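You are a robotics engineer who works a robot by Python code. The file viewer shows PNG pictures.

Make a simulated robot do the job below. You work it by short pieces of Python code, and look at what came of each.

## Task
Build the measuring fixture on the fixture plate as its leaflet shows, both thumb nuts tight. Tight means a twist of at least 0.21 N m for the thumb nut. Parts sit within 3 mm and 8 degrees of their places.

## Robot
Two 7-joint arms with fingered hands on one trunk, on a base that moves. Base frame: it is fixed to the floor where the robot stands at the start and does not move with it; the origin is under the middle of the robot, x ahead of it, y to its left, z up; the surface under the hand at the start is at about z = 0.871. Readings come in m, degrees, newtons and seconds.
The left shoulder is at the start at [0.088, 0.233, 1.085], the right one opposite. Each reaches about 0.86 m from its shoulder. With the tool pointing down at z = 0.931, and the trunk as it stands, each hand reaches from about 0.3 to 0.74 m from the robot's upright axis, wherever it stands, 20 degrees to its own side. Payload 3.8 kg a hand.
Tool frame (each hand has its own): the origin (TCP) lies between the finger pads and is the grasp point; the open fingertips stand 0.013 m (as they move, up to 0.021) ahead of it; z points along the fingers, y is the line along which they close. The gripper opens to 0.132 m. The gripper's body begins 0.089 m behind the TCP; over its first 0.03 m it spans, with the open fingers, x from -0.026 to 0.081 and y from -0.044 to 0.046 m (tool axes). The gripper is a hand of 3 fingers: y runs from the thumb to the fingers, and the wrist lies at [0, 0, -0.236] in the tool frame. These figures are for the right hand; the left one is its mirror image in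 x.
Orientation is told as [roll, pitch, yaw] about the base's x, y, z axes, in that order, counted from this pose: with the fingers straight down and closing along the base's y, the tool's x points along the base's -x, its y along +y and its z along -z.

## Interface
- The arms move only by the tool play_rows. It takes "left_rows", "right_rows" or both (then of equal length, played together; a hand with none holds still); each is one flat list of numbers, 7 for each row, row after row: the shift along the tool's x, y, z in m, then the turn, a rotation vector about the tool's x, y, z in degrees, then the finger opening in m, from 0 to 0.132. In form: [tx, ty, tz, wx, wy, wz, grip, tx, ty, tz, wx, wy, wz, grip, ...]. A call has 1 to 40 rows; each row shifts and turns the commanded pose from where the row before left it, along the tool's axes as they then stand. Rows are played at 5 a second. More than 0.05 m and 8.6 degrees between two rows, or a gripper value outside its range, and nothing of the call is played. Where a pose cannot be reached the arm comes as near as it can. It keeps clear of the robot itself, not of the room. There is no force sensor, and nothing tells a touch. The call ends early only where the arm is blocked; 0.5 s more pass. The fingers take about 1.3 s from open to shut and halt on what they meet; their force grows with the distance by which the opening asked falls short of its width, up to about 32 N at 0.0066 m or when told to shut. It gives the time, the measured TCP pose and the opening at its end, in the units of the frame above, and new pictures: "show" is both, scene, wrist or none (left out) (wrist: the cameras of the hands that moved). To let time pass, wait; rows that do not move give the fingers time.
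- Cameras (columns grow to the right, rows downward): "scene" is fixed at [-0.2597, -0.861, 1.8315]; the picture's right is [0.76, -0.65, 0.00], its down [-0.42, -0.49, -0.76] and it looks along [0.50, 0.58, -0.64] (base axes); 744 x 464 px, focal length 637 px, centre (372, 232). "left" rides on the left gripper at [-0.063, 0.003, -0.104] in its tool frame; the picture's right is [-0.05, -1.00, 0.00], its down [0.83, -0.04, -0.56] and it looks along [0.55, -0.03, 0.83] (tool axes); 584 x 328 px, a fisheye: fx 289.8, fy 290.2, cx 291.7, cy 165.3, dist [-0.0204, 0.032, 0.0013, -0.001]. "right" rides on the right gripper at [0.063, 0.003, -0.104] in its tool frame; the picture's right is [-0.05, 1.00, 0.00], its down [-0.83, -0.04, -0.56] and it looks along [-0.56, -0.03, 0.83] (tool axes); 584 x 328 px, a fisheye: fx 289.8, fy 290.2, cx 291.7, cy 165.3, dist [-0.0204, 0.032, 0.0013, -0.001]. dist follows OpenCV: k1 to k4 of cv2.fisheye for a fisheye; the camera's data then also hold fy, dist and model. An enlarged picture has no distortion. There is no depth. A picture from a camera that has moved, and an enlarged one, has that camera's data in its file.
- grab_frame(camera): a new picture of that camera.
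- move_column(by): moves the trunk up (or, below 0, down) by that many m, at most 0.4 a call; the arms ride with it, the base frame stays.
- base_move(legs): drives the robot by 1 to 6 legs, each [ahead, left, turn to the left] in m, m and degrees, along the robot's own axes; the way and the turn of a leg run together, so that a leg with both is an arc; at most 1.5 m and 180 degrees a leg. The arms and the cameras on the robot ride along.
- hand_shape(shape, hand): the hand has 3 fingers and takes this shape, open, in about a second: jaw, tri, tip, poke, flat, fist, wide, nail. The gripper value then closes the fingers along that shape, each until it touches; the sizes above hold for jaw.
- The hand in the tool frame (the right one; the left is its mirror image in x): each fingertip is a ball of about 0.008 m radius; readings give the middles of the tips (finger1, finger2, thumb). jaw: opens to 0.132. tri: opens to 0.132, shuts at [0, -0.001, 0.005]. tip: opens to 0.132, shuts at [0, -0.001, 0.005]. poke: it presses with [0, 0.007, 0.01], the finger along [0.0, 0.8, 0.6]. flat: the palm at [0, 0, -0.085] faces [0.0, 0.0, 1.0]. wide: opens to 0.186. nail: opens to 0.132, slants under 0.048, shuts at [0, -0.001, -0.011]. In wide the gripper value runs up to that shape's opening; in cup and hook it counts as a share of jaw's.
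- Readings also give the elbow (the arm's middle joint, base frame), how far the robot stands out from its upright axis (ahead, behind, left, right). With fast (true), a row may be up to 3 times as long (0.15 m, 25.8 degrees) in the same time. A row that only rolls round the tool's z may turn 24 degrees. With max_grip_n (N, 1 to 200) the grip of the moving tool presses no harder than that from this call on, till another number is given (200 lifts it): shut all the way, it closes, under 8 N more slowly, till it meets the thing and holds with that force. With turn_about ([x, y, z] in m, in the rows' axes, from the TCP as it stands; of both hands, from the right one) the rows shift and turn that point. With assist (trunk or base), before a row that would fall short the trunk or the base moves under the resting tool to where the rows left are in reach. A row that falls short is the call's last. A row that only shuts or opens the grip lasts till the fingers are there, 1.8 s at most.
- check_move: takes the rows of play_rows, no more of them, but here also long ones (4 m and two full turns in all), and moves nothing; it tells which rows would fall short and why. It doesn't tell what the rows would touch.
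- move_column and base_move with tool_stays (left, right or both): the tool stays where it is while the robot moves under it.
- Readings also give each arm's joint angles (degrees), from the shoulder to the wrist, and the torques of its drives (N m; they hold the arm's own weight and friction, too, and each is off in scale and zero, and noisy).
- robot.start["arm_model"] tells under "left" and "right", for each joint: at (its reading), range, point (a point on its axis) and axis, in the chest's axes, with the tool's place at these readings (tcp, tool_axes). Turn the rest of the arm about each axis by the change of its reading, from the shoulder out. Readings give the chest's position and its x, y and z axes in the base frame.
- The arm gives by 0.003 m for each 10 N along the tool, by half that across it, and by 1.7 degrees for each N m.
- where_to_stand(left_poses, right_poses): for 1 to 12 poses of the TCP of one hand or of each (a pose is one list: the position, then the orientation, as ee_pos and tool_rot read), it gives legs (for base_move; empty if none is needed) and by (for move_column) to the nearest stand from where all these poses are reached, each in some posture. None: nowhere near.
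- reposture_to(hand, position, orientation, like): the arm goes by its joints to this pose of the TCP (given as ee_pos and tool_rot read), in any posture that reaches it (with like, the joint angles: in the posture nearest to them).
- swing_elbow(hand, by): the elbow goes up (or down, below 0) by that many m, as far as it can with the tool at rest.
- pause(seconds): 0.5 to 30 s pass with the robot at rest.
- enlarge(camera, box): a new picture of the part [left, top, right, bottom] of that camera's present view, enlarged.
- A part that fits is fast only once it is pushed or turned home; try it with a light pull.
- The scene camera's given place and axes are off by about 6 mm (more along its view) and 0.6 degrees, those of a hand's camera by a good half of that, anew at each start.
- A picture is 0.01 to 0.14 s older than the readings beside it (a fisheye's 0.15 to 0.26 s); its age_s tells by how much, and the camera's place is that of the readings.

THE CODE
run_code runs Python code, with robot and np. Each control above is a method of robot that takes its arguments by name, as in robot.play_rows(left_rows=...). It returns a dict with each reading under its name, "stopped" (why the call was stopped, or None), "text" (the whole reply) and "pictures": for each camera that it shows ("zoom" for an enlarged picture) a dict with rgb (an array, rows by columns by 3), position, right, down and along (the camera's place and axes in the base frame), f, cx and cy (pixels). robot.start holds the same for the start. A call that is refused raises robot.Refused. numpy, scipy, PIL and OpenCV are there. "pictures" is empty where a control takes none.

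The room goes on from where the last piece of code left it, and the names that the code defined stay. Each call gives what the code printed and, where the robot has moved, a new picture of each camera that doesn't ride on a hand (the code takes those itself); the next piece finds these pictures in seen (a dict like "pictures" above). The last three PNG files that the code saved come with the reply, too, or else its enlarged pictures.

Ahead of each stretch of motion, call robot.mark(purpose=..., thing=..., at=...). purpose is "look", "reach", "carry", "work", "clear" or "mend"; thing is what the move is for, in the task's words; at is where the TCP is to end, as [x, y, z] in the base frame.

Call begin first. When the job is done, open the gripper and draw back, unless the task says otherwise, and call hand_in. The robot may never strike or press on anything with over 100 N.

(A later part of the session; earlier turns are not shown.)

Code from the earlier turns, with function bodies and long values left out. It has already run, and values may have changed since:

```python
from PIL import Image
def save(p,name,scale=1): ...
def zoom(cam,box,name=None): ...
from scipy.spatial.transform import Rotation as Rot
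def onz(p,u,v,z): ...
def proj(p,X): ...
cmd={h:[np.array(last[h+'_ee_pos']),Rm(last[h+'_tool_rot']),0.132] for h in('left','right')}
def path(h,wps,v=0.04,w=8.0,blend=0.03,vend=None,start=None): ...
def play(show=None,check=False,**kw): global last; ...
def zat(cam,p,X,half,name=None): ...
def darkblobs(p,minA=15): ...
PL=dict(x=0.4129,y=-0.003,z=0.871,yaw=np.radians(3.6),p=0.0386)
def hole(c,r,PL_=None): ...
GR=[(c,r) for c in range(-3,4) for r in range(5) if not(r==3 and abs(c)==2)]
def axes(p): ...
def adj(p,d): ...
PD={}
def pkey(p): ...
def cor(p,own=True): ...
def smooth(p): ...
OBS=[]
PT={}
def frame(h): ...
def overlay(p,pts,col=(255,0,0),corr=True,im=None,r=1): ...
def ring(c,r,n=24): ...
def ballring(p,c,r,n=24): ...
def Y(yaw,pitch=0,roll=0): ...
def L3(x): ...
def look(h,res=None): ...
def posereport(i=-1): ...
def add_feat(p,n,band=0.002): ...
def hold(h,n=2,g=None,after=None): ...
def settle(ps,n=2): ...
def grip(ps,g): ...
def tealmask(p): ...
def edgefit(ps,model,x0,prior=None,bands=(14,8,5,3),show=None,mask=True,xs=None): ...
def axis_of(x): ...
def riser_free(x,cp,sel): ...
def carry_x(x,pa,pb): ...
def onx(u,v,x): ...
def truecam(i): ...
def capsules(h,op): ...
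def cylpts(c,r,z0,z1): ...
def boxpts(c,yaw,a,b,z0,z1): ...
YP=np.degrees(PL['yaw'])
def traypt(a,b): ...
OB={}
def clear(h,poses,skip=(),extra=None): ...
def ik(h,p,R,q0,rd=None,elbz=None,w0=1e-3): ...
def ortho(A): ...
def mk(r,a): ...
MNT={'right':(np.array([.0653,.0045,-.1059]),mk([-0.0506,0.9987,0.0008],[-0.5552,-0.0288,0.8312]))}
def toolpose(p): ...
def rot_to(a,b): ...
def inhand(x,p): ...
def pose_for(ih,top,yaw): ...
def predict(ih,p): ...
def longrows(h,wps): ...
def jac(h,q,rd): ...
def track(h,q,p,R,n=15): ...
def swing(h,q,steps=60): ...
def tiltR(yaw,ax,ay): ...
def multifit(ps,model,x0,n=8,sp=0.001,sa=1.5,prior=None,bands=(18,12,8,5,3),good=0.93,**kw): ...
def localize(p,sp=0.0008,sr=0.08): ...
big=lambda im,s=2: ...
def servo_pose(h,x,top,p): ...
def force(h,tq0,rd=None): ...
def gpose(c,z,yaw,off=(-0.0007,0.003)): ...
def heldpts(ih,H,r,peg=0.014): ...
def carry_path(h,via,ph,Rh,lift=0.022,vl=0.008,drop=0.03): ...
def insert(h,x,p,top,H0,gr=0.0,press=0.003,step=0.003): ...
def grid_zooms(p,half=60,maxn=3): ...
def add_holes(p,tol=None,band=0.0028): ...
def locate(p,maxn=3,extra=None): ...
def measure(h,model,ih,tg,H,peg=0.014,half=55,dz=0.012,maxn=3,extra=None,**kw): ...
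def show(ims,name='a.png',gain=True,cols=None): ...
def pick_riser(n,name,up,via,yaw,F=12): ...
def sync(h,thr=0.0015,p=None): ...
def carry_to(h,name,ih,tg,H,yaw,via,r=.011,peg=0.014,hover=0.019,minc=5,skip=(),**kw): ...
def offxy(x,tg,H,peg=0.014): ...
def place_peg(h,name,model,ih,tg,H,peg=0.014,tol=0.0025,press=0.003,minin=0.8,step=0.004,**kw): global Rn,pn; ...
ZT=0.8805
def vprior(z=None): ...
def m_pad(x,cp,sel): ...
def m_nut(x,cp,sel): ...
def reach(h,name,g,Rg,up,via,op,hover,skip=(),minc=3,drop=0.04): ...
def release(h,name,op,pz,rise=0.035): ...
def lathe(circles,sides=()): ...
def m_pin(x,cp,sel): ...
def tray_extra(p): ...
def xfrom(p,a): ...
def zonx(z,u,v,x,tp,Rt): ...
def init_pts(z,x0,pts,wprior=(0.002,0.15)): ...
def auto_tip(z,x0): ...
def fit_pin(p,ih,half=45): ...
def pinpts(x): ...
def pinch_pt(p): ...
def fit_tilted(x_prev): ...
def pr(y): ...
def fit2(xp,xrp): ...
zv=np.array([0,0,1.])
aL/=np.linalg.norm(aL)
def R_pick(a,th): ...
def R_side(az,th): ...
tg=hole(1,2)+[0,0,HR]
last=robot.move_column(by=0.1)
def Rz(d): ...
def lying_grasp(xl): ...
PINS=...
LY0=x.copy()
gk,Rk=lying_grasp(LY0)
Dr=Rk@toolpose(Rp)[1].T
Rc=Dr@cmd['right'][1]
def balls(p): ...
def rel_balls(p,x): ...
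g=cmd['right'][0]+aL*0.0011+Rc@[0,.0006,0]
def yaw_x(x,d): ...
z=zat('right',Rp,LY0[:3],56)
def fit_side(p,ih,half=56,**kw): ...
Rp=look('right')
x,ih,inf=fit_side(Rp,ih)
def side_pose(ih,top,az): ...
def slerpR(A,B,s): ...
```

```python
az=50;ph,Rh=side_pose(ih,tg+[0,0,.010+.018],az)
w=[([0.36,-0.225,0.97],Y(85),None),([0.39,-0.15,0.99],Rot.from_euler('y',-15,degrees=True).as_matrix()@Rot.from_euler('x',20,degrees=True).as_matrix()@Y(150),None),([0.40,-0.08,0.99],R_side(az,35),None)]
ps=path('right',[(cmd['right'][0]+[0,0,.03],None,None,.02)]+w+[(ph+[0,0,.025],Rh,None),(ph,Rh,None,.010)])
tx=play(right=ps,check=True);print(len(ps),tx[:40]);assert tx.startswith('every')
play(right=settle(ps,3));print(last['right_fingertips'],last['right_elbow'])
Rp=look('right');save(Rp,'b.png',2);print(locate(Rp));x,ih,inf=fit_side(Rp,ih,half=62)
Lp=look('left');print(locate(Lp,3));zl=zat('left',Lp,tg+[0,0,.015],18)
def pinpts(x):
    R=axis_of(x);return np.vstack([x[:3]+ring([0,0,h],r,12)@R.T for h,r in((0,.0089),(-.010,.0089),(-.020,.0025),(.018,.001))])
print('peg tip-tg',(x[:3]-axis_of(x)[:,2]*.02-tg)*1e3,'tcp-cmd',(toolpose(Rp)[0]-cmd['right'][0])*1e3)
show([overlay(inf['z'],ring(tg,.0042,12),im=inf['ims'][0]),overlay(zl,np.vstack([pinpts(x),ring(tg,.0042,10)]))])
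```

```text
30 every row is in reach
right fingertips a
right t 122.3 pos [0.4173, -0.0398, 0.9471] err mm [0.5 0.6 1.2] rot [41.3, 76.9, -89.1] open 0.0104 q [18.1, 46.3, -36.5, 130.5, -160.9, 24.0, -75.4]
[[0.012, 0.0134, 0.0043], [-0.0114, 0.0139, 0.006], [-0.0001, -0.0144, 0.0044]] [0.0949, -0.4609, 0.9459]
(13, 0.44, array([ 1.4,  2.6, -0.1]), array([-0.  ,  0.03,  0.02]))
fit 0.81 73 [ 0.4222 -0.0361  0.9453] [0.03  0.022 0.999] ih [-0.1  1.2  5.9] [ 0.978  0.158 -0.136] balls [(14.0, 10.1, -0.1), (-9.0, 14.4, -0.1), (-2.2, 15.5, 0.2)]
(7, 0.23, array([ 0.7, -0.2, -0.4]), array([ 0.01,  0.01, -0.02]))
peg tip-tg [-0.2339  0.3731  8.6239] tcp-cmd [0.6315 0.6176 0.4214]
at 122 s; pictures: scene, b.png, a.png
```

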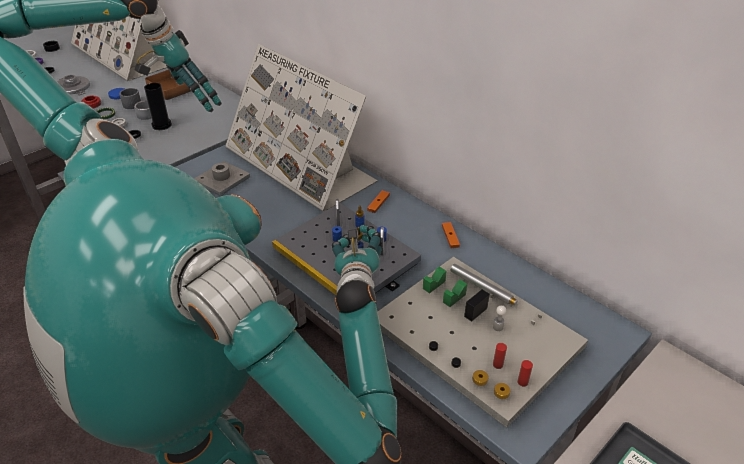

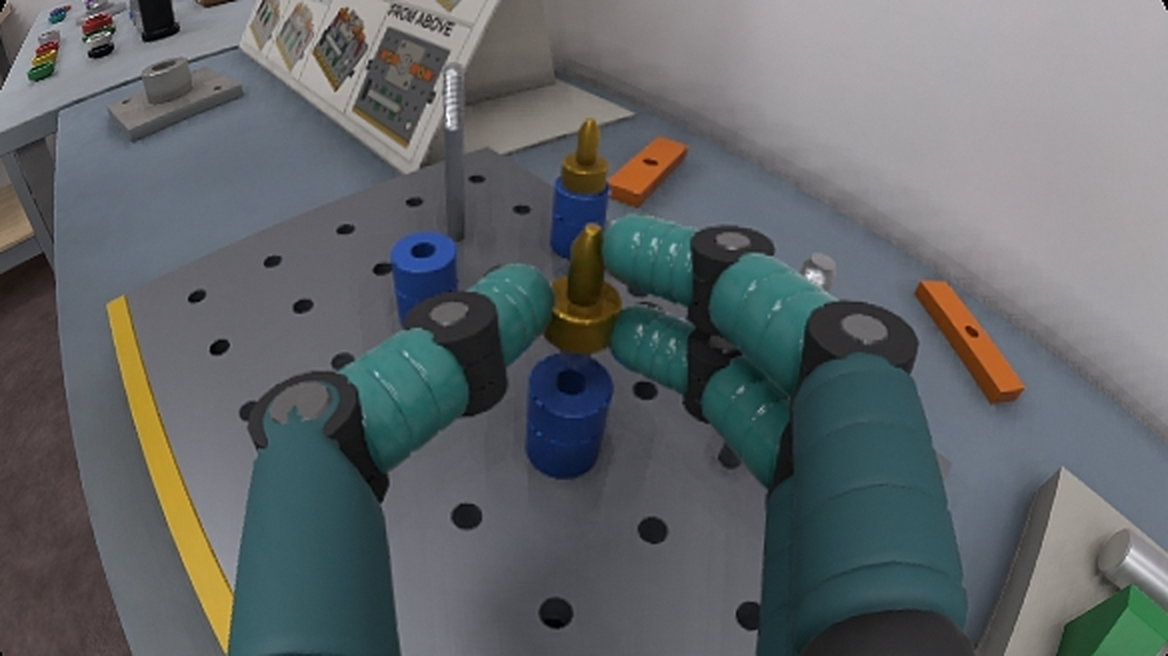

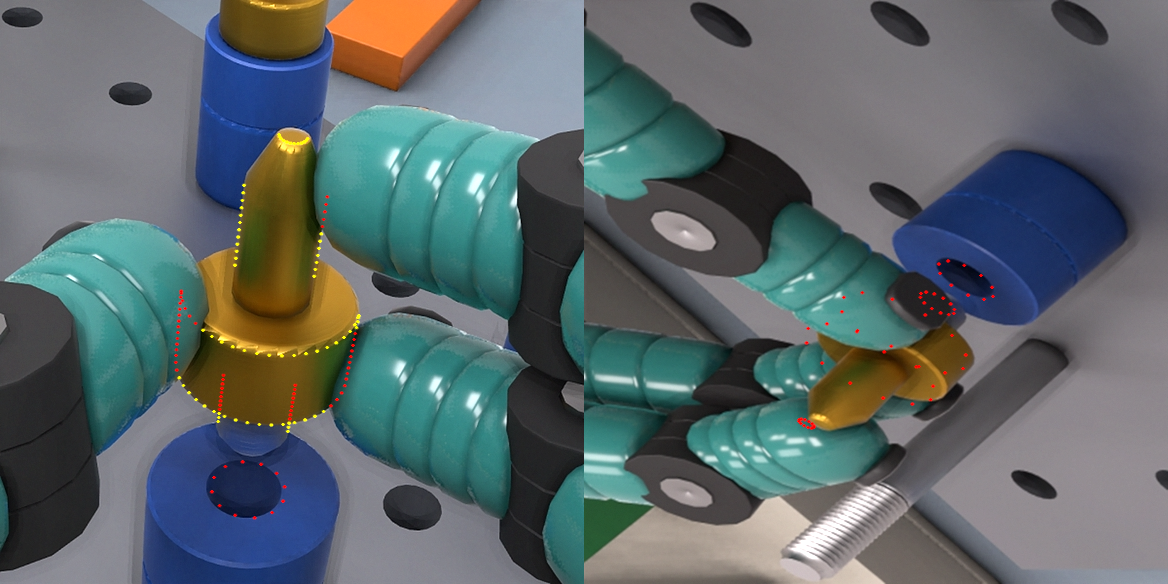

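```python
def two_view(ih,click=None):
    p=look('right');locate(p);lp=look('left');locate(lp,3)
    x0=predict(ih,p);z=zat('right',p,(x0[:3]+tg)/2+[0,0,.008],62);zl=zat('left',lp,tg+[0,0,.015],18)
    M=lathe([(-.0006,.0089,'near'),(-0.0096,.0089,'near'),(0.0178,0.0014,'far'),(0,.0039,'near')],[(-.010,0,.0089),(.002,.013,.0039)])
    x,inf=multifit([z,zl],M,x0,sa=3,sp=.0007,n=14,good=.88,bands=(14,9,6,4,3))
    xr,i3=multifit([z,zl],lathe([(0,.0042,'all'),(-0.01168,.011,'near'),(-.0004,.011,'far')],[(-.029,-.001,.011)]),[*tg,0,0],sa=.5,sp=.0004,n=4,bands=(10,6,4,3),good=.85)
    a=axis_of(x)[:,2];print('pin',inf['inl'],inf['n'],'tilt',np.round(np.degrees(x[3:]),1),'top',np.round((x[:3]-tg)*1e3,1),'peg tip',np.round((x[:3]-a*.02-tg)*1e3,1),'| riser',i3['inl'],np.round((xr[:3]-tg)*1e3,2),np.round(np.degrees(xr[3:]),1),'| tcp-cmd',np.round((toolpose(p)[0]-cmd['right'][0])*1e3,1),rel_balls(p,x))
    show(inf['ims']);return p,x,inhand(x,p),xr
Rp,x,ih,xr=two_view(ih)
```

```text
pin 0.8 128 tilt [-3.2  3. ] top [ 1.1  1.5 27.5] peg tip [0.  0.4 7.6] | riser 0.88 [-0.47  0.32  0.03] [-0.2  0. ] | tcp-cmd [0.6 0.6 0.4] [(14.9, 10.2, 0.1), (-8.2, 14.4, 0.1), (-1.3, 15.7, 0.3)]
at 122 s; pictures: a.png
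```

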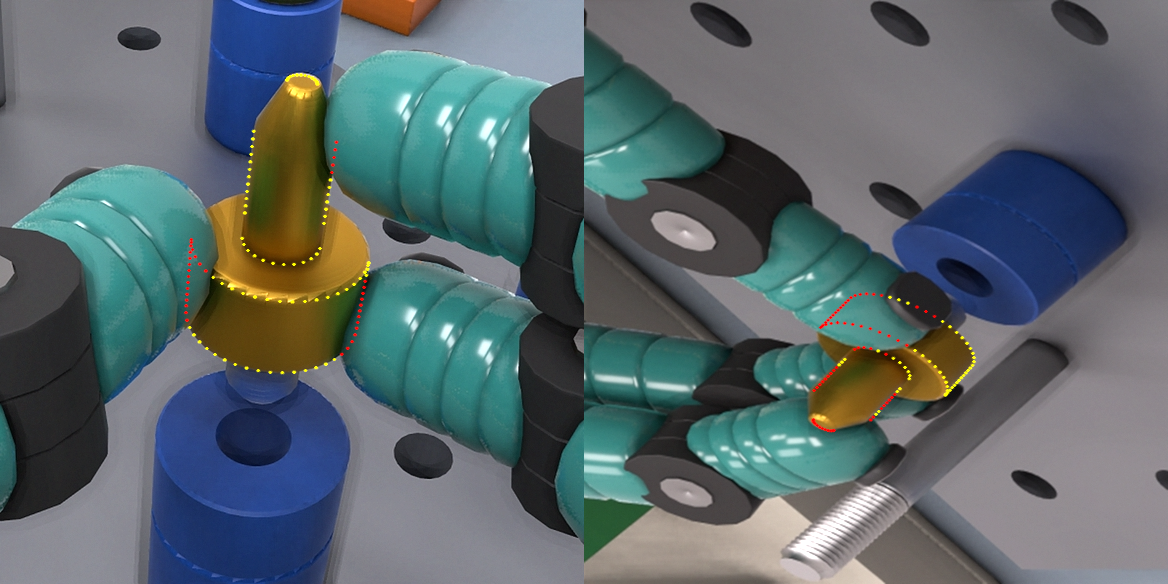

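```python
tg=tg+[-0.00047,0.00032,0];sync('right',p=Rp)
pn,Rn=servo_pose('right',x,tg+[0,0,.0225],Rp)
print(clear('right',[(pn-[0,0,.008],Rn,.02)],skip=('riser4',)))
play(right=settle(path('right',[(pn,Rn,None,.003)],w=2.5),3))
Rp,x,ih,xr=two_view(ih)
```

```text
(7.6, 'plate', 0)
right t 123.6 pos [0.4152, -0.0409, 0.9423] err mm [0.  0.8 2. ] rot [59.3, 79.4, -71.4] open 0.0105 q [13.8, 43.2, -34.6, 128.0, -158.1, 17.2, -83.4]
pin 0.83 127 tilt [-0.1 -0.4] top [-0.2 -0.1 23.1] peg tip [-0.  -0.2  3.1] | riser 0.79 [ 0.09  0.05 -0.07] [-0.3  0.1] | tcp-cmd [0.4 0.5 1.1] [(15.0, 10.2, 0.1), (-8.1, 14.3, 0.1), (-1.2, 15.8, -0.1)]
at 124 s; pictures: scene, a.png
```

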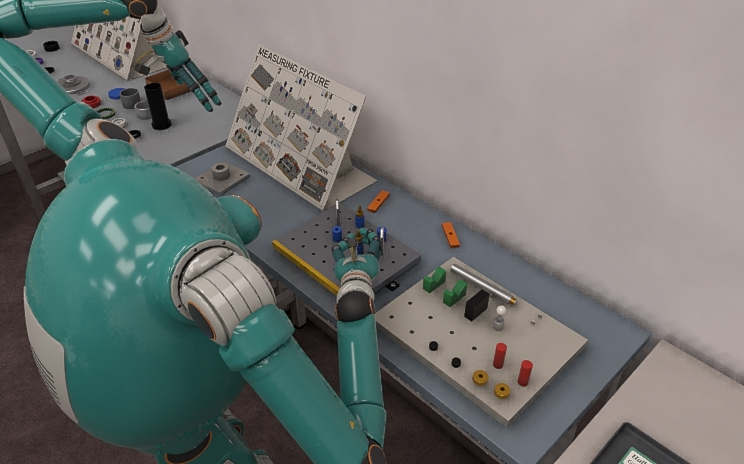

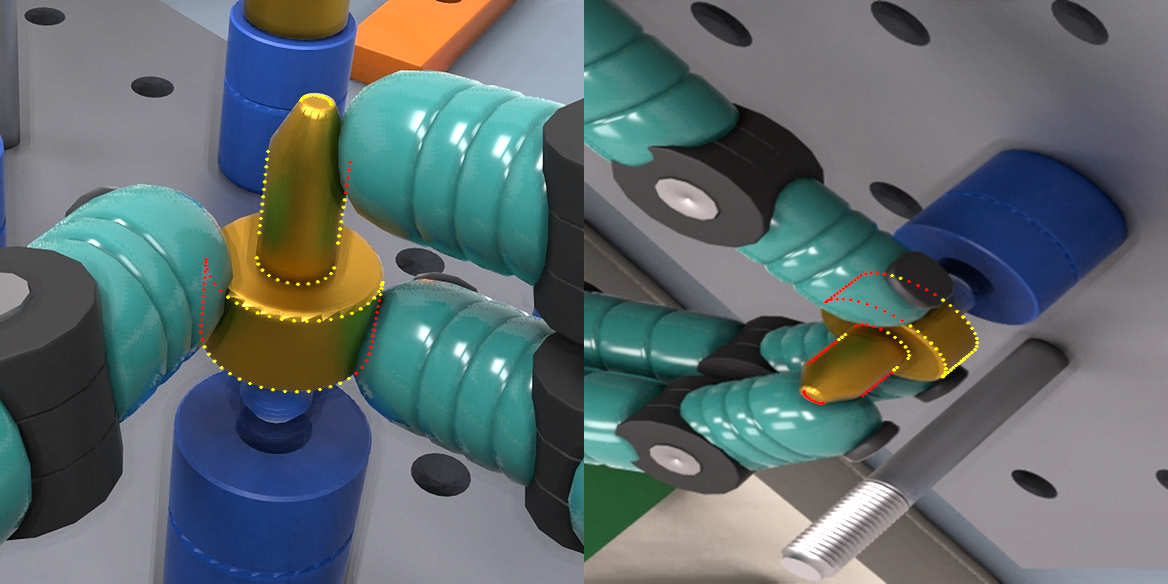

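```python
robot.mark(purpose='work',thing='brass pin 1',at=L3(pn-[0,0,.009]))
p0=cmd['right'][0]+[0.0001,0.0002,0]
play(right=settle([(p0-[0,0,s],Rn,0.0) for s in(.0015,.003,.0045,.006,.0075,.0088)],3))
Rp,x,ih,xr=two_view(ih)
```

```text
right t 125.5 pos [0.4167, -0.0413, 0.9337] err mm [1.4 0.2 2.2] rot [59.2, 79.4, -71.4] open 0.0102 q [11.4, 40.0, -32.4, 126.5, -148.6, 17.4, -95.7]
pin 0.72 141 tilt [-1.1  1.9] top [ 0.2  3.9 18.1] peg tip [-0.5  3.5 -1.9] | riser 0.62 [-0.92  0.98 -0.08] [ 0.1 -0.5] | tcp-cmd [0.9 4.6 4.4] [(14.7, 9.9, -0.1), (-8.3, 14.4, -0.1), (-2.0, 15.7, 0.3)]
at 126 s; pictures: scene, a.png
```

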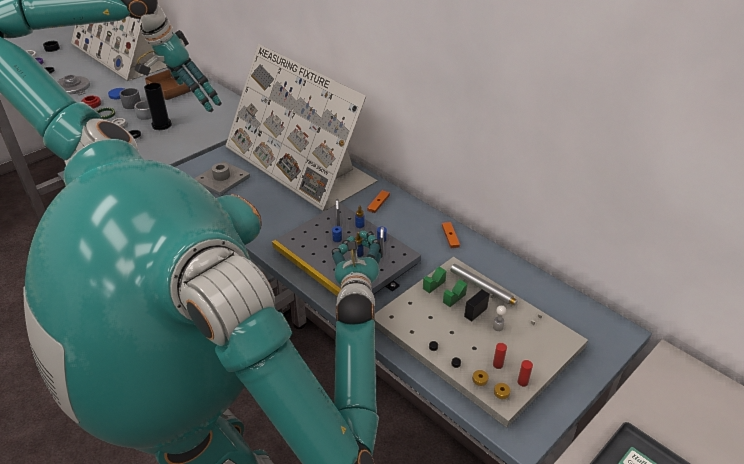

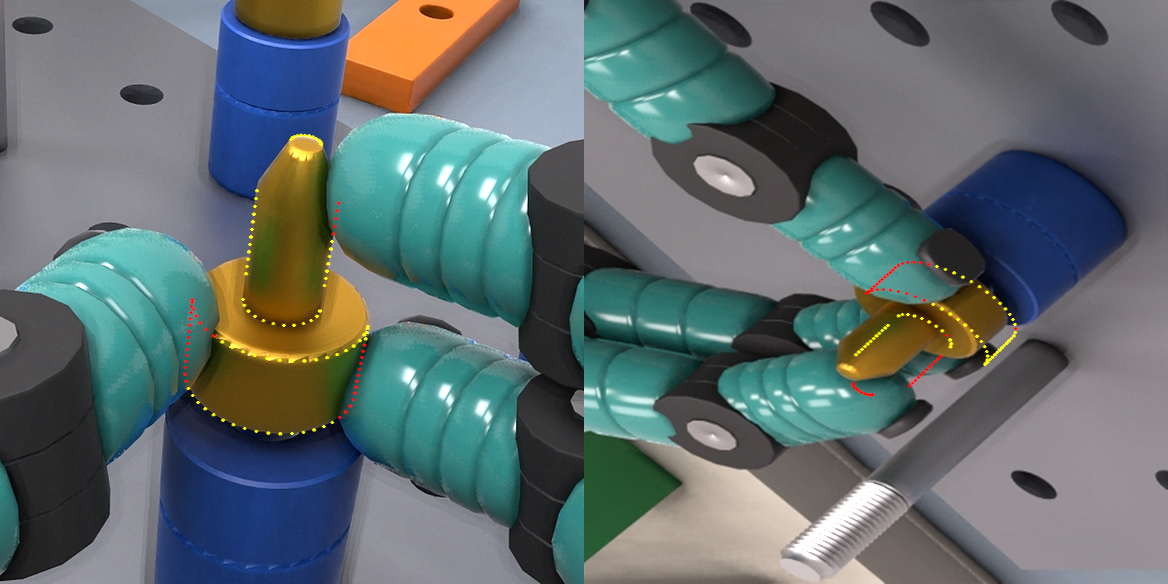

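```python
k=pkey(Rp);os=[o for o in OBS if pkey(o[0])==k];print(localize(Rp),[(o[1],np.round(proj(cor(o[0]),hole(*o[1]))-o[2:4],1)) for o in os])
OBS[:]=[o for o in OBS if pkey(o[0])!=k];PD.pop(k,None)
zs=[zat('right',Rp,hole(*g_),46) for g_ in((0,1),(1,0),(2,0),(-2,1),(-2,0),(-3,3),(2,1))]
print([add_holes(z) for z in zs],localize(Rp),[add_holes(z,band=.001) for z in zs],localize(Rp))
Lp=look('left');print(locate(Lp,3))
z=zat('right',Rp,tg+[0,0,.012],62);zl=zat('left',Lp,tg+[0,0,.012],18)
M=lathe([(-.0006,.0089,'near'),(-0.0096,.0089,'near'),(0.0178,0.0014,'far'),(0,.0039,'near')],[(-.010,0,.0089),(.002,.013,.0039)])
x,inf=multifit([z,zl],M,[*(tg+[0,0,.015]),0,0],sa=2,sp=.0007,n=10,good=.85,bands=(14,9,6,4,3));print(inf['inl'],(x[:3]-tg)*1e3,np.degrees(x[3:]),(toolpose(Rp)[0]-cmd['right'][0])*1e3);show(inf['ims'])
```

```text
None []
[(0, None), (0, None), (0, None), (0, None), (0, None), (0, None), (0, None)] None [(0, None), (0, None), (0, None), (0, None), (0, None), (0, None), (0, None)] None
(7, 0.26, array([ 0.9, -0. , -0.4]), array([ 0.01,  0.  , -0.03]))
0.72 [-0.0011  0.1775 14.7343] [1.1382 1.983 ] [0.8822 4.5647 4.4168]
at 126 s; pictures: a.png
```

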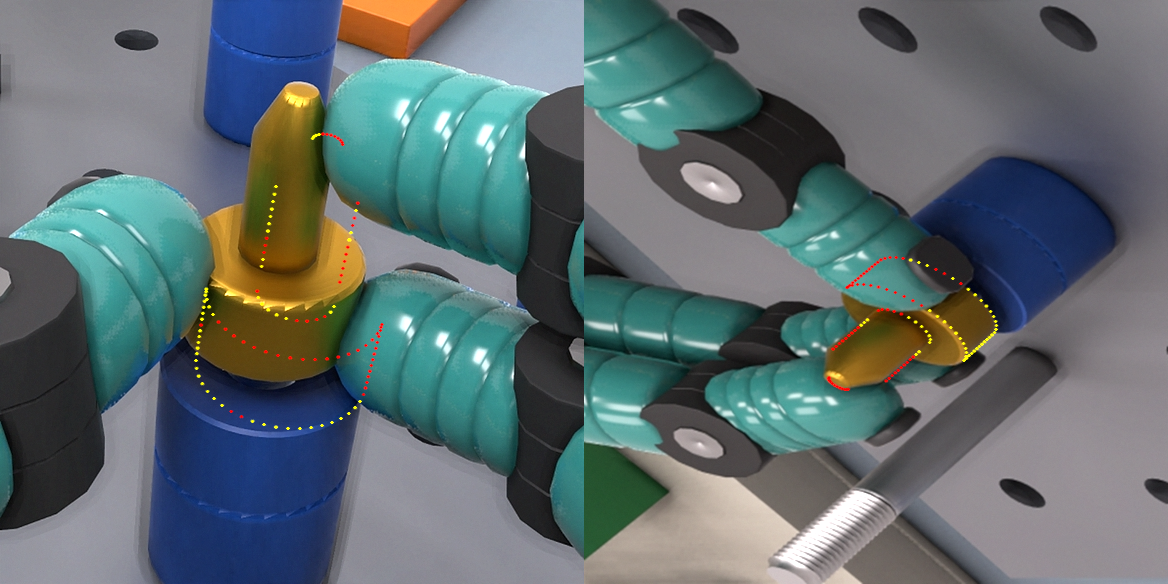

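```python
def locate(p,maxn=3,extra=None):
    k=pkey(p);h=p['cam']
    if k not in PD and h in MNT:      # start from the mean of the camera's own place and the commanded one
        t,R=toolpose(p);d=cmd[h][0]-t
        if 0.002<np.linalg.norm(d)<0.008: PD[k]=np.r_[axes(p).T@d*0.6,0,0,0]
    zs=grid_zooms(p,maxn=maxn)
    n=sum(add_holes(z)[0] for z in zs)
    if n<2:
        for z in zs:
            q=cor(z);H=np.array([hole(*g_) for g_ in GR]);D=[]
            for u,v,a in darkblobs(z):
                X=onz(q,u,v,PL['z']);d=np.linalg.norm(H-X,axis=1)
                if d.min()<0.012: D.append(H[d.argmin()]-X)
            if len(D)>=2:
                PD[k]=PD.get(k,np.zeros(6))+np.r_[axes(p).T@np.median(D,0),0,0,0];n=sum(add_holes(z_)[0] for z_ in zs);break
    if extra: extra(p)
    if localize(p) is None: PD.pop(k,None);return None
    for z in zs: add_holes(z,band=0.001)
    return localize(p)
robot.mark(purpose='clear',thing='brass pin 1',at=L3(cmd['right'][0]-Rn[:,2]*.03+[0,0,.04]))
p0=cmd['right'][0]+[0,0,.0005]
play(right=[(p0,Rn,0.016),(p0,Rn,0.024),(p0,Rn,0.028)])
ps=path('right',[(p0-Rn[:,2]*.022+[0,0,.008],None,None,.012)]);print(clear('right',ps,skip=('riser4',)))
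play(right=settle(ps))
Rp=look('right');print(locate(Rp));Lp=look('left');print(locate(Lp,3))
z=zat('right',Rp,tg+[0,0,.008],55);zl=zat('left',Lp,tg+[0,0,.008],18)
x,inf=multifit([z,zl],M,[*(tg+[0,0,.0102]),0,0],sa=1,sp=.0007,n=8,good=.85,bands=(14,9,6,4,3));print(inf['inl'],(x[:3]-tg)*1e3,np.degrees(x[3:]),(toolpose(Rp)[0]-cmd['right'][0])*1e3);show(inf['ims'])
```

```text
right t 127.1 pos [0.4167, -0.0412, 0.9339] err mm [1.4 0.3 1.9] rot [59.2, 79.4, -71.4] open 0.0262 q [11.1, 39.4, -31.8, 126.5, -146.9, 17.8, -97.8]
(9.8, 'plate', 0)
right t 128.2 pos [0.402, -0.0591, 0.9452] err mm [ 1. -1.  3.] rot [59.2, 79.4, -71.4] open 0.0266 q [7.5, 41.4, -28.2, 130.4, -141.5, 18.7, -102.1]
(14, 0.52, array([1.9, 2.8, 0.2]), array([-0.01, -0.01,  0.06]))
(7, 0.26, array([ 0.6, -0.2, -0.6]), array([ 0.02,  0.01, -0.03]))
0.87 [-0.2706  0.2518 10.0858] [-0.0432  0.1032] [1.0893 0.0842 1.4828]
at 128 s; pictures: scene, a.png
```

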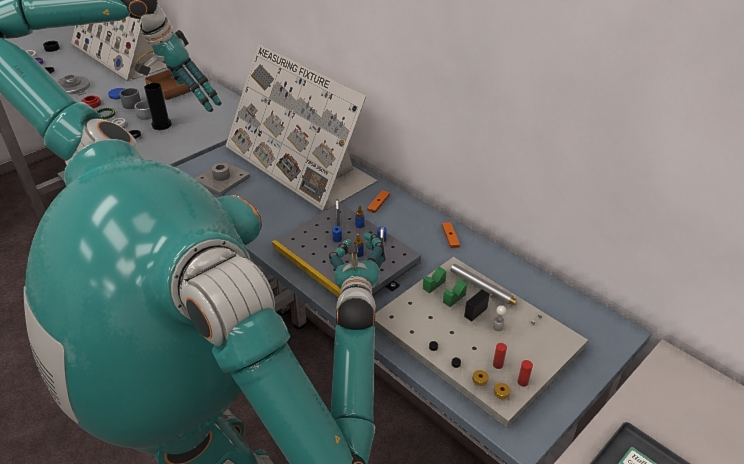

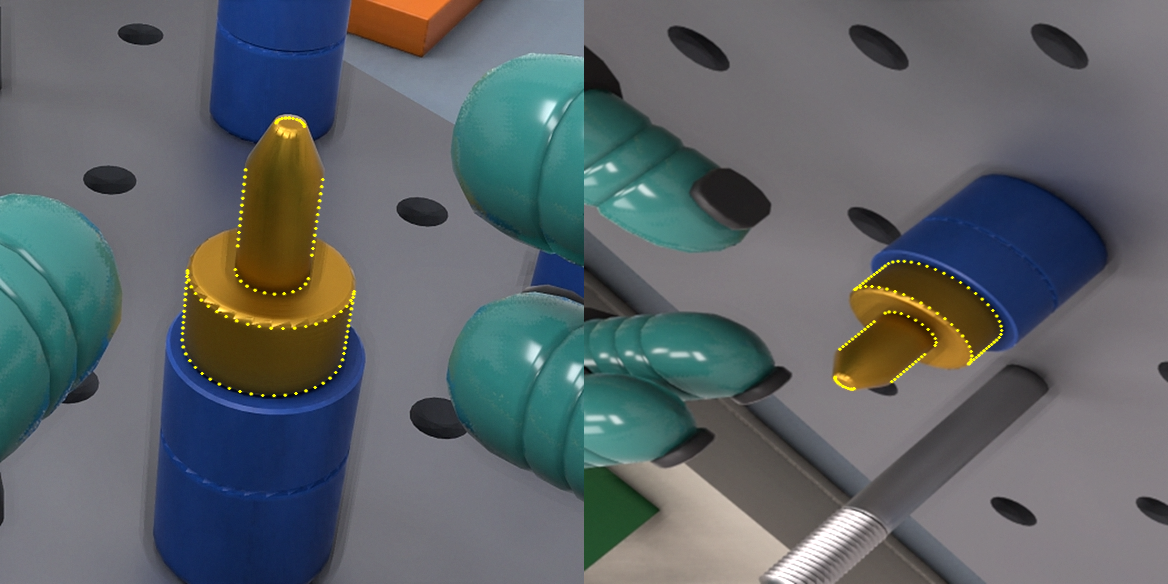

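```python
OB['pin1']=np.vstack([cylpts(tg,0.009,tg[2],tg[2]+.01),cylpts(tg,0.004,tg[2],tg[2]+.028)]);PINPOS={'fr':x[:3].copy()}
OB['post1']=cylpts([0.4224,-0.4416],0.010,ZT,ZT+.0525);OB['post2']=cylpts([0.4259,-0.4975],0.010,ZT,ZT+.0525)
for n in('pad1','pad2'):
    print(n,[(y,clear('right',[(np.array([*PT[n][:2],ZT+.0135]),Y(YP+y),.028)],skip=(n,))[0]) for y in range(15,181,15)])
for cr in((1,4),(-1,2)): print(cr,[(y,clear('right',[(hole(*cr)+[0,0,.043],Y(YP+y),.03)],skip=('riser2','riser3'))[0]) for y in range(15,181,15)])
def padR(yaw): return Y(yaw)@Rot.from_euler('x',-2,degrees=True).as_matrix()
Rg=padR(YP+60);g=np.array([*PT['pad1'][:2],ZT+.0128])-Rg@[0,.0015,0]
sync('right',p=Rp)
mid=Rot.from_euler('y',-15,degrees=True).as_matrix()@Rot.from_euler('x',20,degrees=True).as_matrix()@Y(150)
ps=path('right',[([0.395,-0.075,0.985],R_side(50,22),None),([0.385,-0.17,0.99],mid,None),([0.365,-0.30,0.96],Y(85),None),(g+[0,0,.04],Rg,.028),(g+[0,0,.02],Rg,.028,.015)])
print(len(ps),clear('right',ps[1:],skip=()),play(right=ps,check=True).split('\n')[0])
w=[(p,R) for p,R,_ in ps[2::3]]+[(g,Rg),(g+[0,0,.1],Rg),(hole(1,4)+[0,0,.12],Y(55)),(hole(1,4)+[0,0,.04],Y(55)),(hole(1,4)+[0,0,.12],Y(55)),(hole(-1,2)+[0,0,.12],Y(55)),(hole(-1,2)+[0,0,.04],Y(55))]
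print(robot.check_move(right_rows=longrows('right',w))['text'].split('\n')[0])
```

```text
pad1 [(15, 15.0), (30, 19.2), (45, 24.9), (60, 31.2), (75, 37.6), (90, 32.0), (105, 25.6), (120, 19.1), (135, 13.1), (150, 9.4), (165, 9.2), (180, 12.6)]
pad2 [(15, 7.3), (30, 9.4), (45, 9.1), (60, 13.1), (75, 22.3), (90, 26.7), (105, 20.4), (120, 12.9), (135, 6.1), (150, 1.5), (165, 1.2), (180, 4.7)]
(1, 4) [(15, 18.6), (30, 20.3), (45, 26.7), (60, 20.6), (75, 18.6), (90, 8.4), (105, -1.9), (120, -6.9), (135, -0.0), (150, -6.6), (165, -1.6), (180, 8.9)]
(-1, 2) [(15, 18.8), (30, 26.6), (45, 30.0), (60, 29.6), (75, 22.9), (90, 20.1), (105, 9.6), (120, -1.1), (135, -6.9), (150, -1.4), (165, 9.3), (180, 20.2)]
re-based by [ 1.1 -0.3  1.6]
28 (14.7, 'pad1', 26) right hand would fall short: row 5, 6, 7 (row 5: joint 4 at its end (1 is at the shoulder); short by 0.006 m and 4.0 degrees; another posture of the arm reaches the last pose; with assist the robot looks for a place from which the rows are in reach)
right hand would fall short: row 2, 3, 4 (row 2: joint 4 at its end (1 is at the shoulder); short by 0.014 m and 12.0 degrees; another posture of the arm reaches the last pose; with assist the robot looks for a place from which the rows are in reach)
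at 128 s; pictures: scene
```

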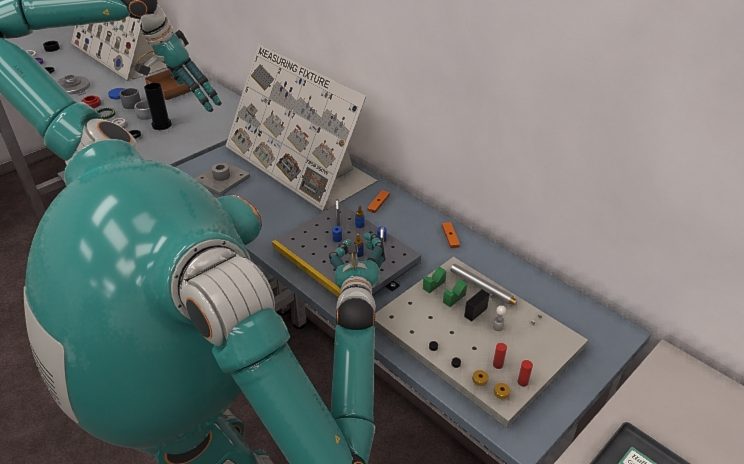

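```python
ps=path('right',[([0.41,-0.055,1.005],R_side(54,14),None),([0.44,-0.11,1.015],R_side(56,45),None),([0.42,-0.20,1.0],mid,None),([0.37,-0.31,0.96],Y(85),None),(g+[0,0,.04],Rg,.028),(g+[0,0,.02],Rg,.028,.015)])
cl=clear('right',ps[1:]);tx=play(right=ps,check=True);print(len(ps),cl,tx.split('\n')[0])
w=[(p,R) for p,R,_ in ps[1::2]]+[(g,Rg),(g+[0,0,.1],Rg),(hole(1,4)+[0,0,.12],Y(55)),(hole(1,4)+[0,0,.04],Y(55)),(hole(1,4)+[0,0,.12],Y(55)),(hole(-1,2)+[0,0,.12],Y(55)),(hole(-1,2)+[0,0,.04],Y(55))]
t2=robot.check_move(right_rows=longrows('right',w))['text'].split('\n')[0];print(t2)
assert tx.startswith('every') and t2.startswith('every') and cl[0]>5
robot.mark(purpose='reach',thing='black pad 1',at=L3(g));play(right=settle(ps))
PAD=lathe([(-.0007,.0089,'far'),(-0.0097,.0089,'near'),(-.0003,.0085,'near')],[(-.010,0,.0089)])
def fit_pad(p,x0,half=45,**kw):
    z=zat('right',p,x0[:3]-[0,0,.003],half);x,inf=multifit(z,PAD,x0,**kw);inf['z']=z;ih=inhand(x,p)
    print('fit',inf['inl'],inf['n'],x[:3],'tilt',np.round(np.degrees(x[3:]),1),'ih',np.round(ih[0]*1e3,1),np.round(ih[1],3),'tcp-cmd',np.round((toolpose(p)[0]-cmd['right'][0])*1e3,1),'balls',rel_balls(p,x));return x,ih,inf
Rp=look('right');print(locate(Rp,extra=tray_extra))
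x,ih,inf=fit_pad(Rp,np.array([*PT['pad1'][:2],0.891,0,0]),prior=lambda y:np.r_[vprior()(y),(y[2]-.891)/5e-4],sa=0);show(inf['ims'])
```

```text
30 (14.7, 'pad1', 28) every row is in reach
every row is in reach
right t 134.7 pos [0.3613, -0.3341, 0.9139] err mm [-0.3 -0.4  0.7] rot [1.7, -0.3, 63.5] open 0.0266 q [41.4, 79.6, -31.4, 120.9, -94.5, 92.9, 74.5]
thr1 off mm [-0.47 -0.17] r 4.8
thr2 off mm [-0.42 -0.1 ] r 4.81
thr3 rejected (array([ 0.4163, -0.3302,  0.8805]), np.float64(0.005625061960492913), 0.227764147764019, 0.5277777777777778)
(4, 0.53, array([-0.5,  0.9,  0.6]), array([-0.07, -0.  ,  0.03]))
fit 0.64 88 [ 0.36   -0.3329  0.8903] tilt [0. 0.] ih [-0.9  1.1 23.3] [-0.007  0.031 -1.   ] tcp-cmd [-0.4 -0.9  0.4] balls [(18.4, 24.3, 0.0), (17.4, 23.1, 0.0), (17.7, 24.5, -0.0)]
at 135 s; pictures: scene, a.png
```

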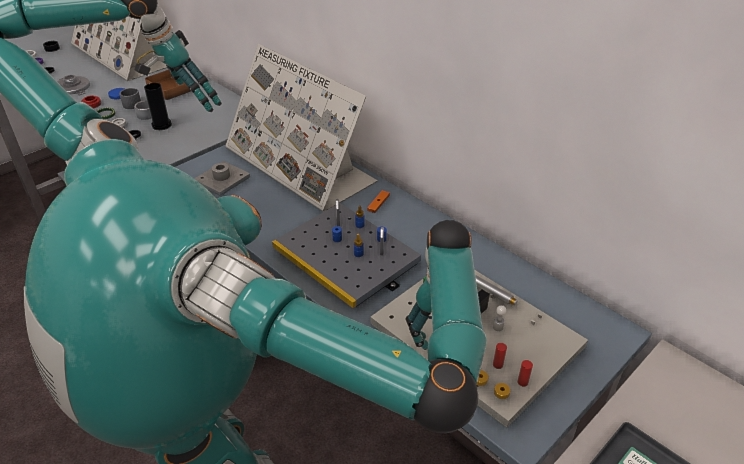

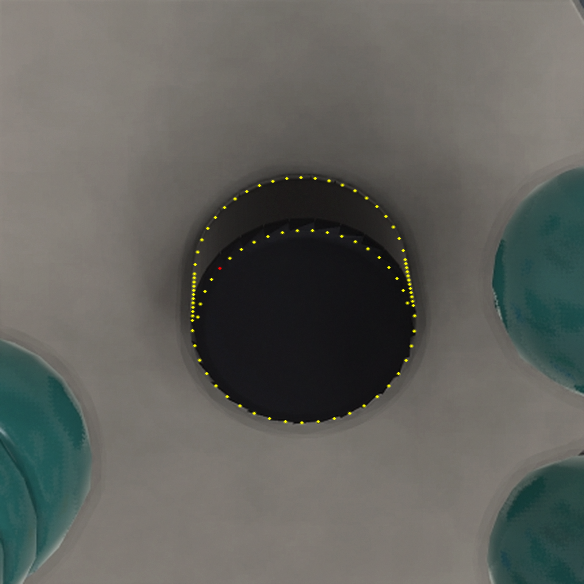

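```python
PAD=lathe([(-.0007,.0089,'far'),(-0.0097,.0089,'near')],[(-.010,0,.0089)])
def to_pad(x,p,level):
    """shift that centres the pad and puts the balls' mean height 'level' relative to its top"""
    t,R=toolpose(p);b=balls(p);c=t+R@np.array([0,0.002,0.0047]);d=x[:3]-c;d[2]=x[2]+level-b[:,2].mean();return d
sync('right',thr=0,p=Rp)
g=cmd['right'][0]+to_pad(x,Rp,-0.0005)
play(right=settle(path('right',[(g+[0,0,.004],None,0.022,.01),(g,None,.022,.003)],blend=0)));print(last['right_fingertips'])
Rp=look('right');print(locate(Rp,extra=tray_extra))
x,ih,inf=fit_pad(Rp,x,half=52,prior=lambda y:np.r_[vprior()(y)],sa=0,sp=.0005);show(inf['ims']);print('balls over tray',(balls(Rp)[:,2]-ZT)*1e3,to_pad(x,Rp,-.001)*1e3)
```

```text
re-based by [-0.3 -0.7  0. ]
right t 136.0 pos [0.362, -0.3306, 0.8971] err mm [0.  3.  2.2] rot [1.4, -0.3, 63.4] open 0.0211 q [40.3, 78.2, -32.7, 120.6, -97.2, 91.6, 74.5]
[[0.0122, 0.019, 0.0048], [-0.0115, 0.0187, 0.0061], [-0.0005, -0.0198, 0.0047]]
thr1 off mm [ 0.93 -0.24] r 4.8
thr2 off mm [ 0.94 -0.19] r 4.82
thr3 rejected (array([ 0.4139, -0.3297,  0.8805]), np.float64(0.005379517499399414), 0.2573316512855979, 0.4861111111111111)
(2, 0.24, array([ 0.9, -0.3, -0.2]), array([-0.01,  0.01,  0.01]))
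fit 0.78 68 [ 0.3599 -0.3328  0.8905] tilt [0. 0.] ih [0.9 1.4 5.4] [-0.006  0.025 -1.   ] tcp-cmd [-0.3  0.9  1. ] balls [(1.0, 20.9, 0.0), (-0.2, 21.3, 0.0), (0.2, 21.3, -0.0)]
balls over tray [10.992   9.8302 10.2153] [ 0.1134 -1.0459 -1.3133]
at 136 s; pictures: scene, a.png
```

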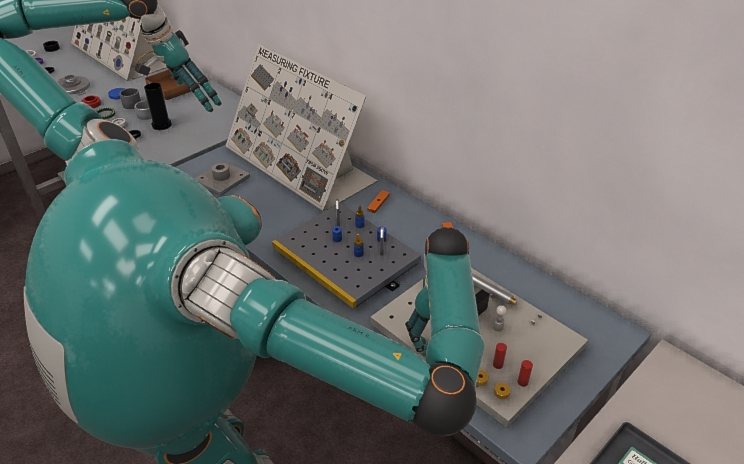

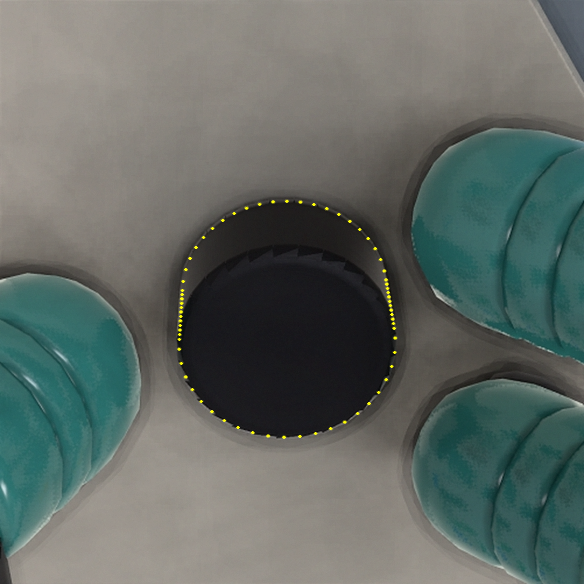

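```python
g=cmd['right'][0]+to_pad(x,Rp,-0.0013)
play(right=[(g,Rg,.022),(g,Rg,.022),(g,Rg,0.0),(g,Rg,0.0)],max_grip_n=3);print(last['right_fingertips'])
Rp=look('right');print(locate(Rp,extra=tray_extra));print('balls over tray',(balls(Rp)[:,2]-ZT)*1e3);z1=zat('right',Rp,x[:3],52)
play(right=settle([(g-[0,0,.0015],Rg,0.0),(g-[0,0,.003],Rg,0.0)]));print(last['right_fingertips'])
Rp=look('right');print(locate(Rp,extra=tray_extra));print('balls over tray',(balls(Rp)[:,2]-ZT)*1e3)
x,ih,inf=fit_pad(Rp,x,half=52,prior=lambda y:np.r_[y[3:5]/.02,(y[2]-.8907)/5e-4],sa=1,sp=.0005);show([z1]+inf['ims'])
```

```text
right t 137.4 pos [0.3623, -0.3333, 0.896] err mm [0.2 1.3 2.7] rot [1.2, -0.3, 63.6] open 0.0099 q [40.2, 78.3, -32.7, 120.4, -97.3, 91.4, 74.2]
[[0.0117, 0.0129, 0.0057], [-0.0127, 0.0112, 0.0051], [-0.0011, -0.0153, 0.0042]]
thr1 off mm [-0.84 -2.29] r 4.76
thr2 off mm [-0.91 -1.88] r 4.77
thr3 rejected (array([ 0.4176, -0.3302,  0.8805]), np.float64(0.0044495369478535435), 0.2388351167983329, 0.5138888888888888)
(2, 0.28, array([0.9, 0.3, 0.4]), array([ 0.01,  0.01, -0.02]))
balls over tray [8.9927 9.7692 9.9749]
right t 138.3 pos [0.3624, -0.3333, 0.8955] err mm [0.3 1.3 5.2] rot [1.3, -0.3, 63.7] open 0.011 q [40.2, 78.2, -32.8, 120.2, -97.4, 91.4, 74.1]
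[[0.012, 0.0134, 0.0046], [-0.0127, 0.0112, 0.0051], [-0.0011, -0.0153, 0.0042]]
thr1 off mm [-1.9  -4.72] r 4.69
thr2 off mm [-2.01 -3.51] r 4.7
thr3 rejected (array([ 0.4172, -0.3301,  0.8805]), np.float64(0.003983443799383335), 0.2323658783664143, 0.5555555555555556)
(2, 0.28, array([1. , 0.3, 0.2]), array([ 0.01,  0.01, -0.01]))
balls over tray [9.8128 9.4563 9.6888]
fit 0.97 30 [ 0.3612 -0.3328  0.8899] tilt [-0.7 -0.9] ih [0.  1.9 4.8] [-0.011  0.04  -0.999] tcp-cmd [0.9 0.9 4.4] balls [(0.6, 16.6, -0.2), (0.3, 15.8, -0.2), (-0.0, 17.3, 0.3)]
at 138 s; pictures: scene, a.png
```

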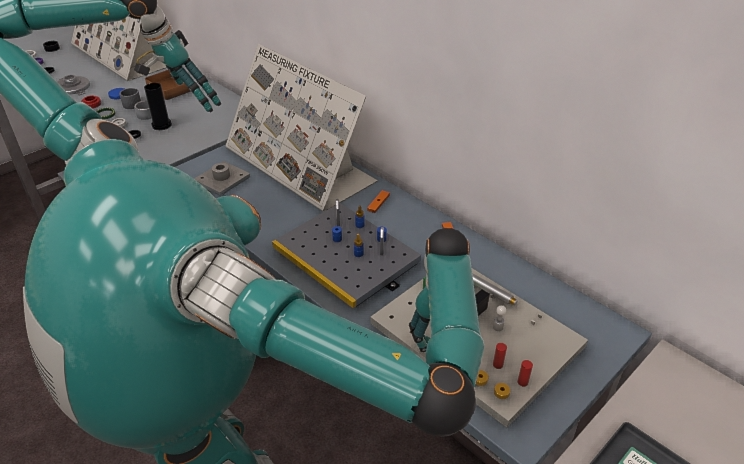

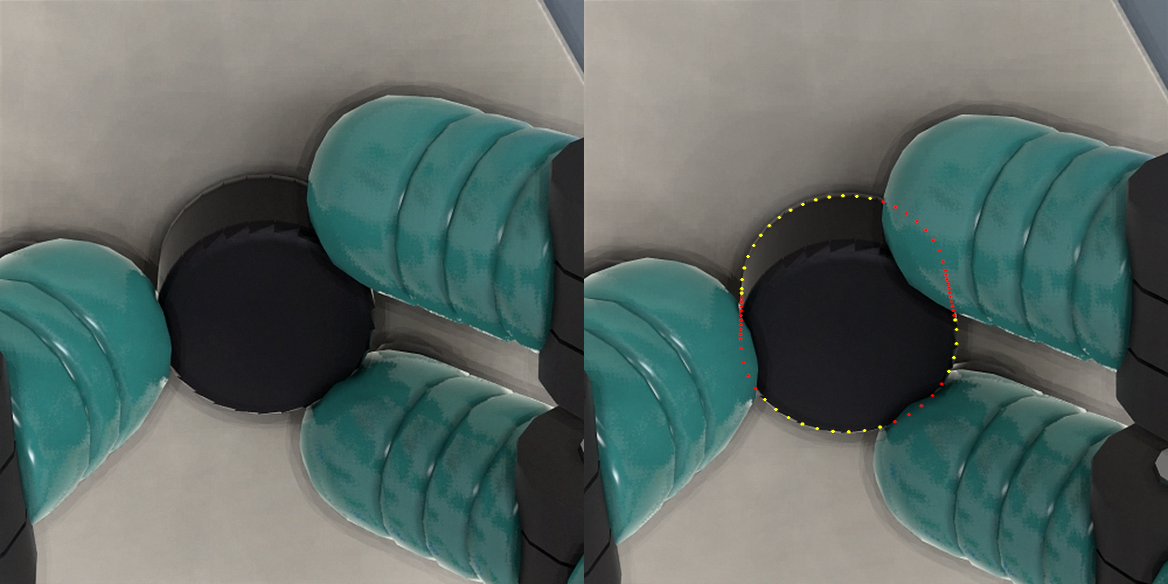

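```python
robot.mark(purpose='carry',thing='black pad 1',at=L3(hole(1,4)+[0,0,.044]))
BOX=[232,100,352,220]
def raw(): z=zoom('right',BOX);z['cam']='right';return z
zA=raw()
p0=cmd['right'][0]+[.0004,.0006,.004]
play(right=settle([(p0+[0,0,s],Rg,0.0) for s in(-.002,0,.002,.0045)]));print(last['right_fingertips'])
Rp=look('right');zB=raw();print(locate(Rp,extra=tray_extra))
x,ih,inf=fit_pad(Rp,predict(ih,Rp),half=52,sa=1.5,sp=.0005)
last=robot.pause(seconds=1.5);zC=raw()
show([zA,zB,zC]);d=np.abs(smooth(zC)['sm']-smooth(zB)['sm']).mean(2);Image.fromarray(np.clip(d*8,0,255).astype(np.uint8)).save('b.png')
```

```text
right t 139.6 pos [0.3608, -0.3338, 0.8998] err mm [-1.7  0.2  1. ] rot [1.6, -0.4, 63.6] open 0.0099 q [40.3, 78.6, -32.4, 120.6, -96.6, 91.7, 74.3]
[[0.0116, 0.0122, 0.0059], [-0.0127, 0.0112, 0.0051], [-0.0011, -0.0153, 0.0042]]
thr1 off mm [1.83 0.85] r 4.84
thr2 off mm [1.87 0.43] r 4.85
thr3 rejected (array([ 0.4155, -0.3297,  0.8805]), np.float64(0.0027157196767708387), 0.1733180519370467, 0.5833333333333334)
(2, 0.4, array([ 1.3, -0.7,  0.7]), array([0.01, 0.01, 0.01]))
fit 0.94 31 [ 0.3602 -0.3328  0.8921] tilt [ 0.  -1.2] ih [-0.1  1.6  5.5] [ 0.002  0.046 -0.999] tcp-cmd [-0.9  0.3 -1.3] balls [(0.1, 15.8, -0.3), (0.8, 15.8, -0.1), (0.5, 16.9, 0.3)]
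at 141 s; pictures: scene, a.png, b.png
```

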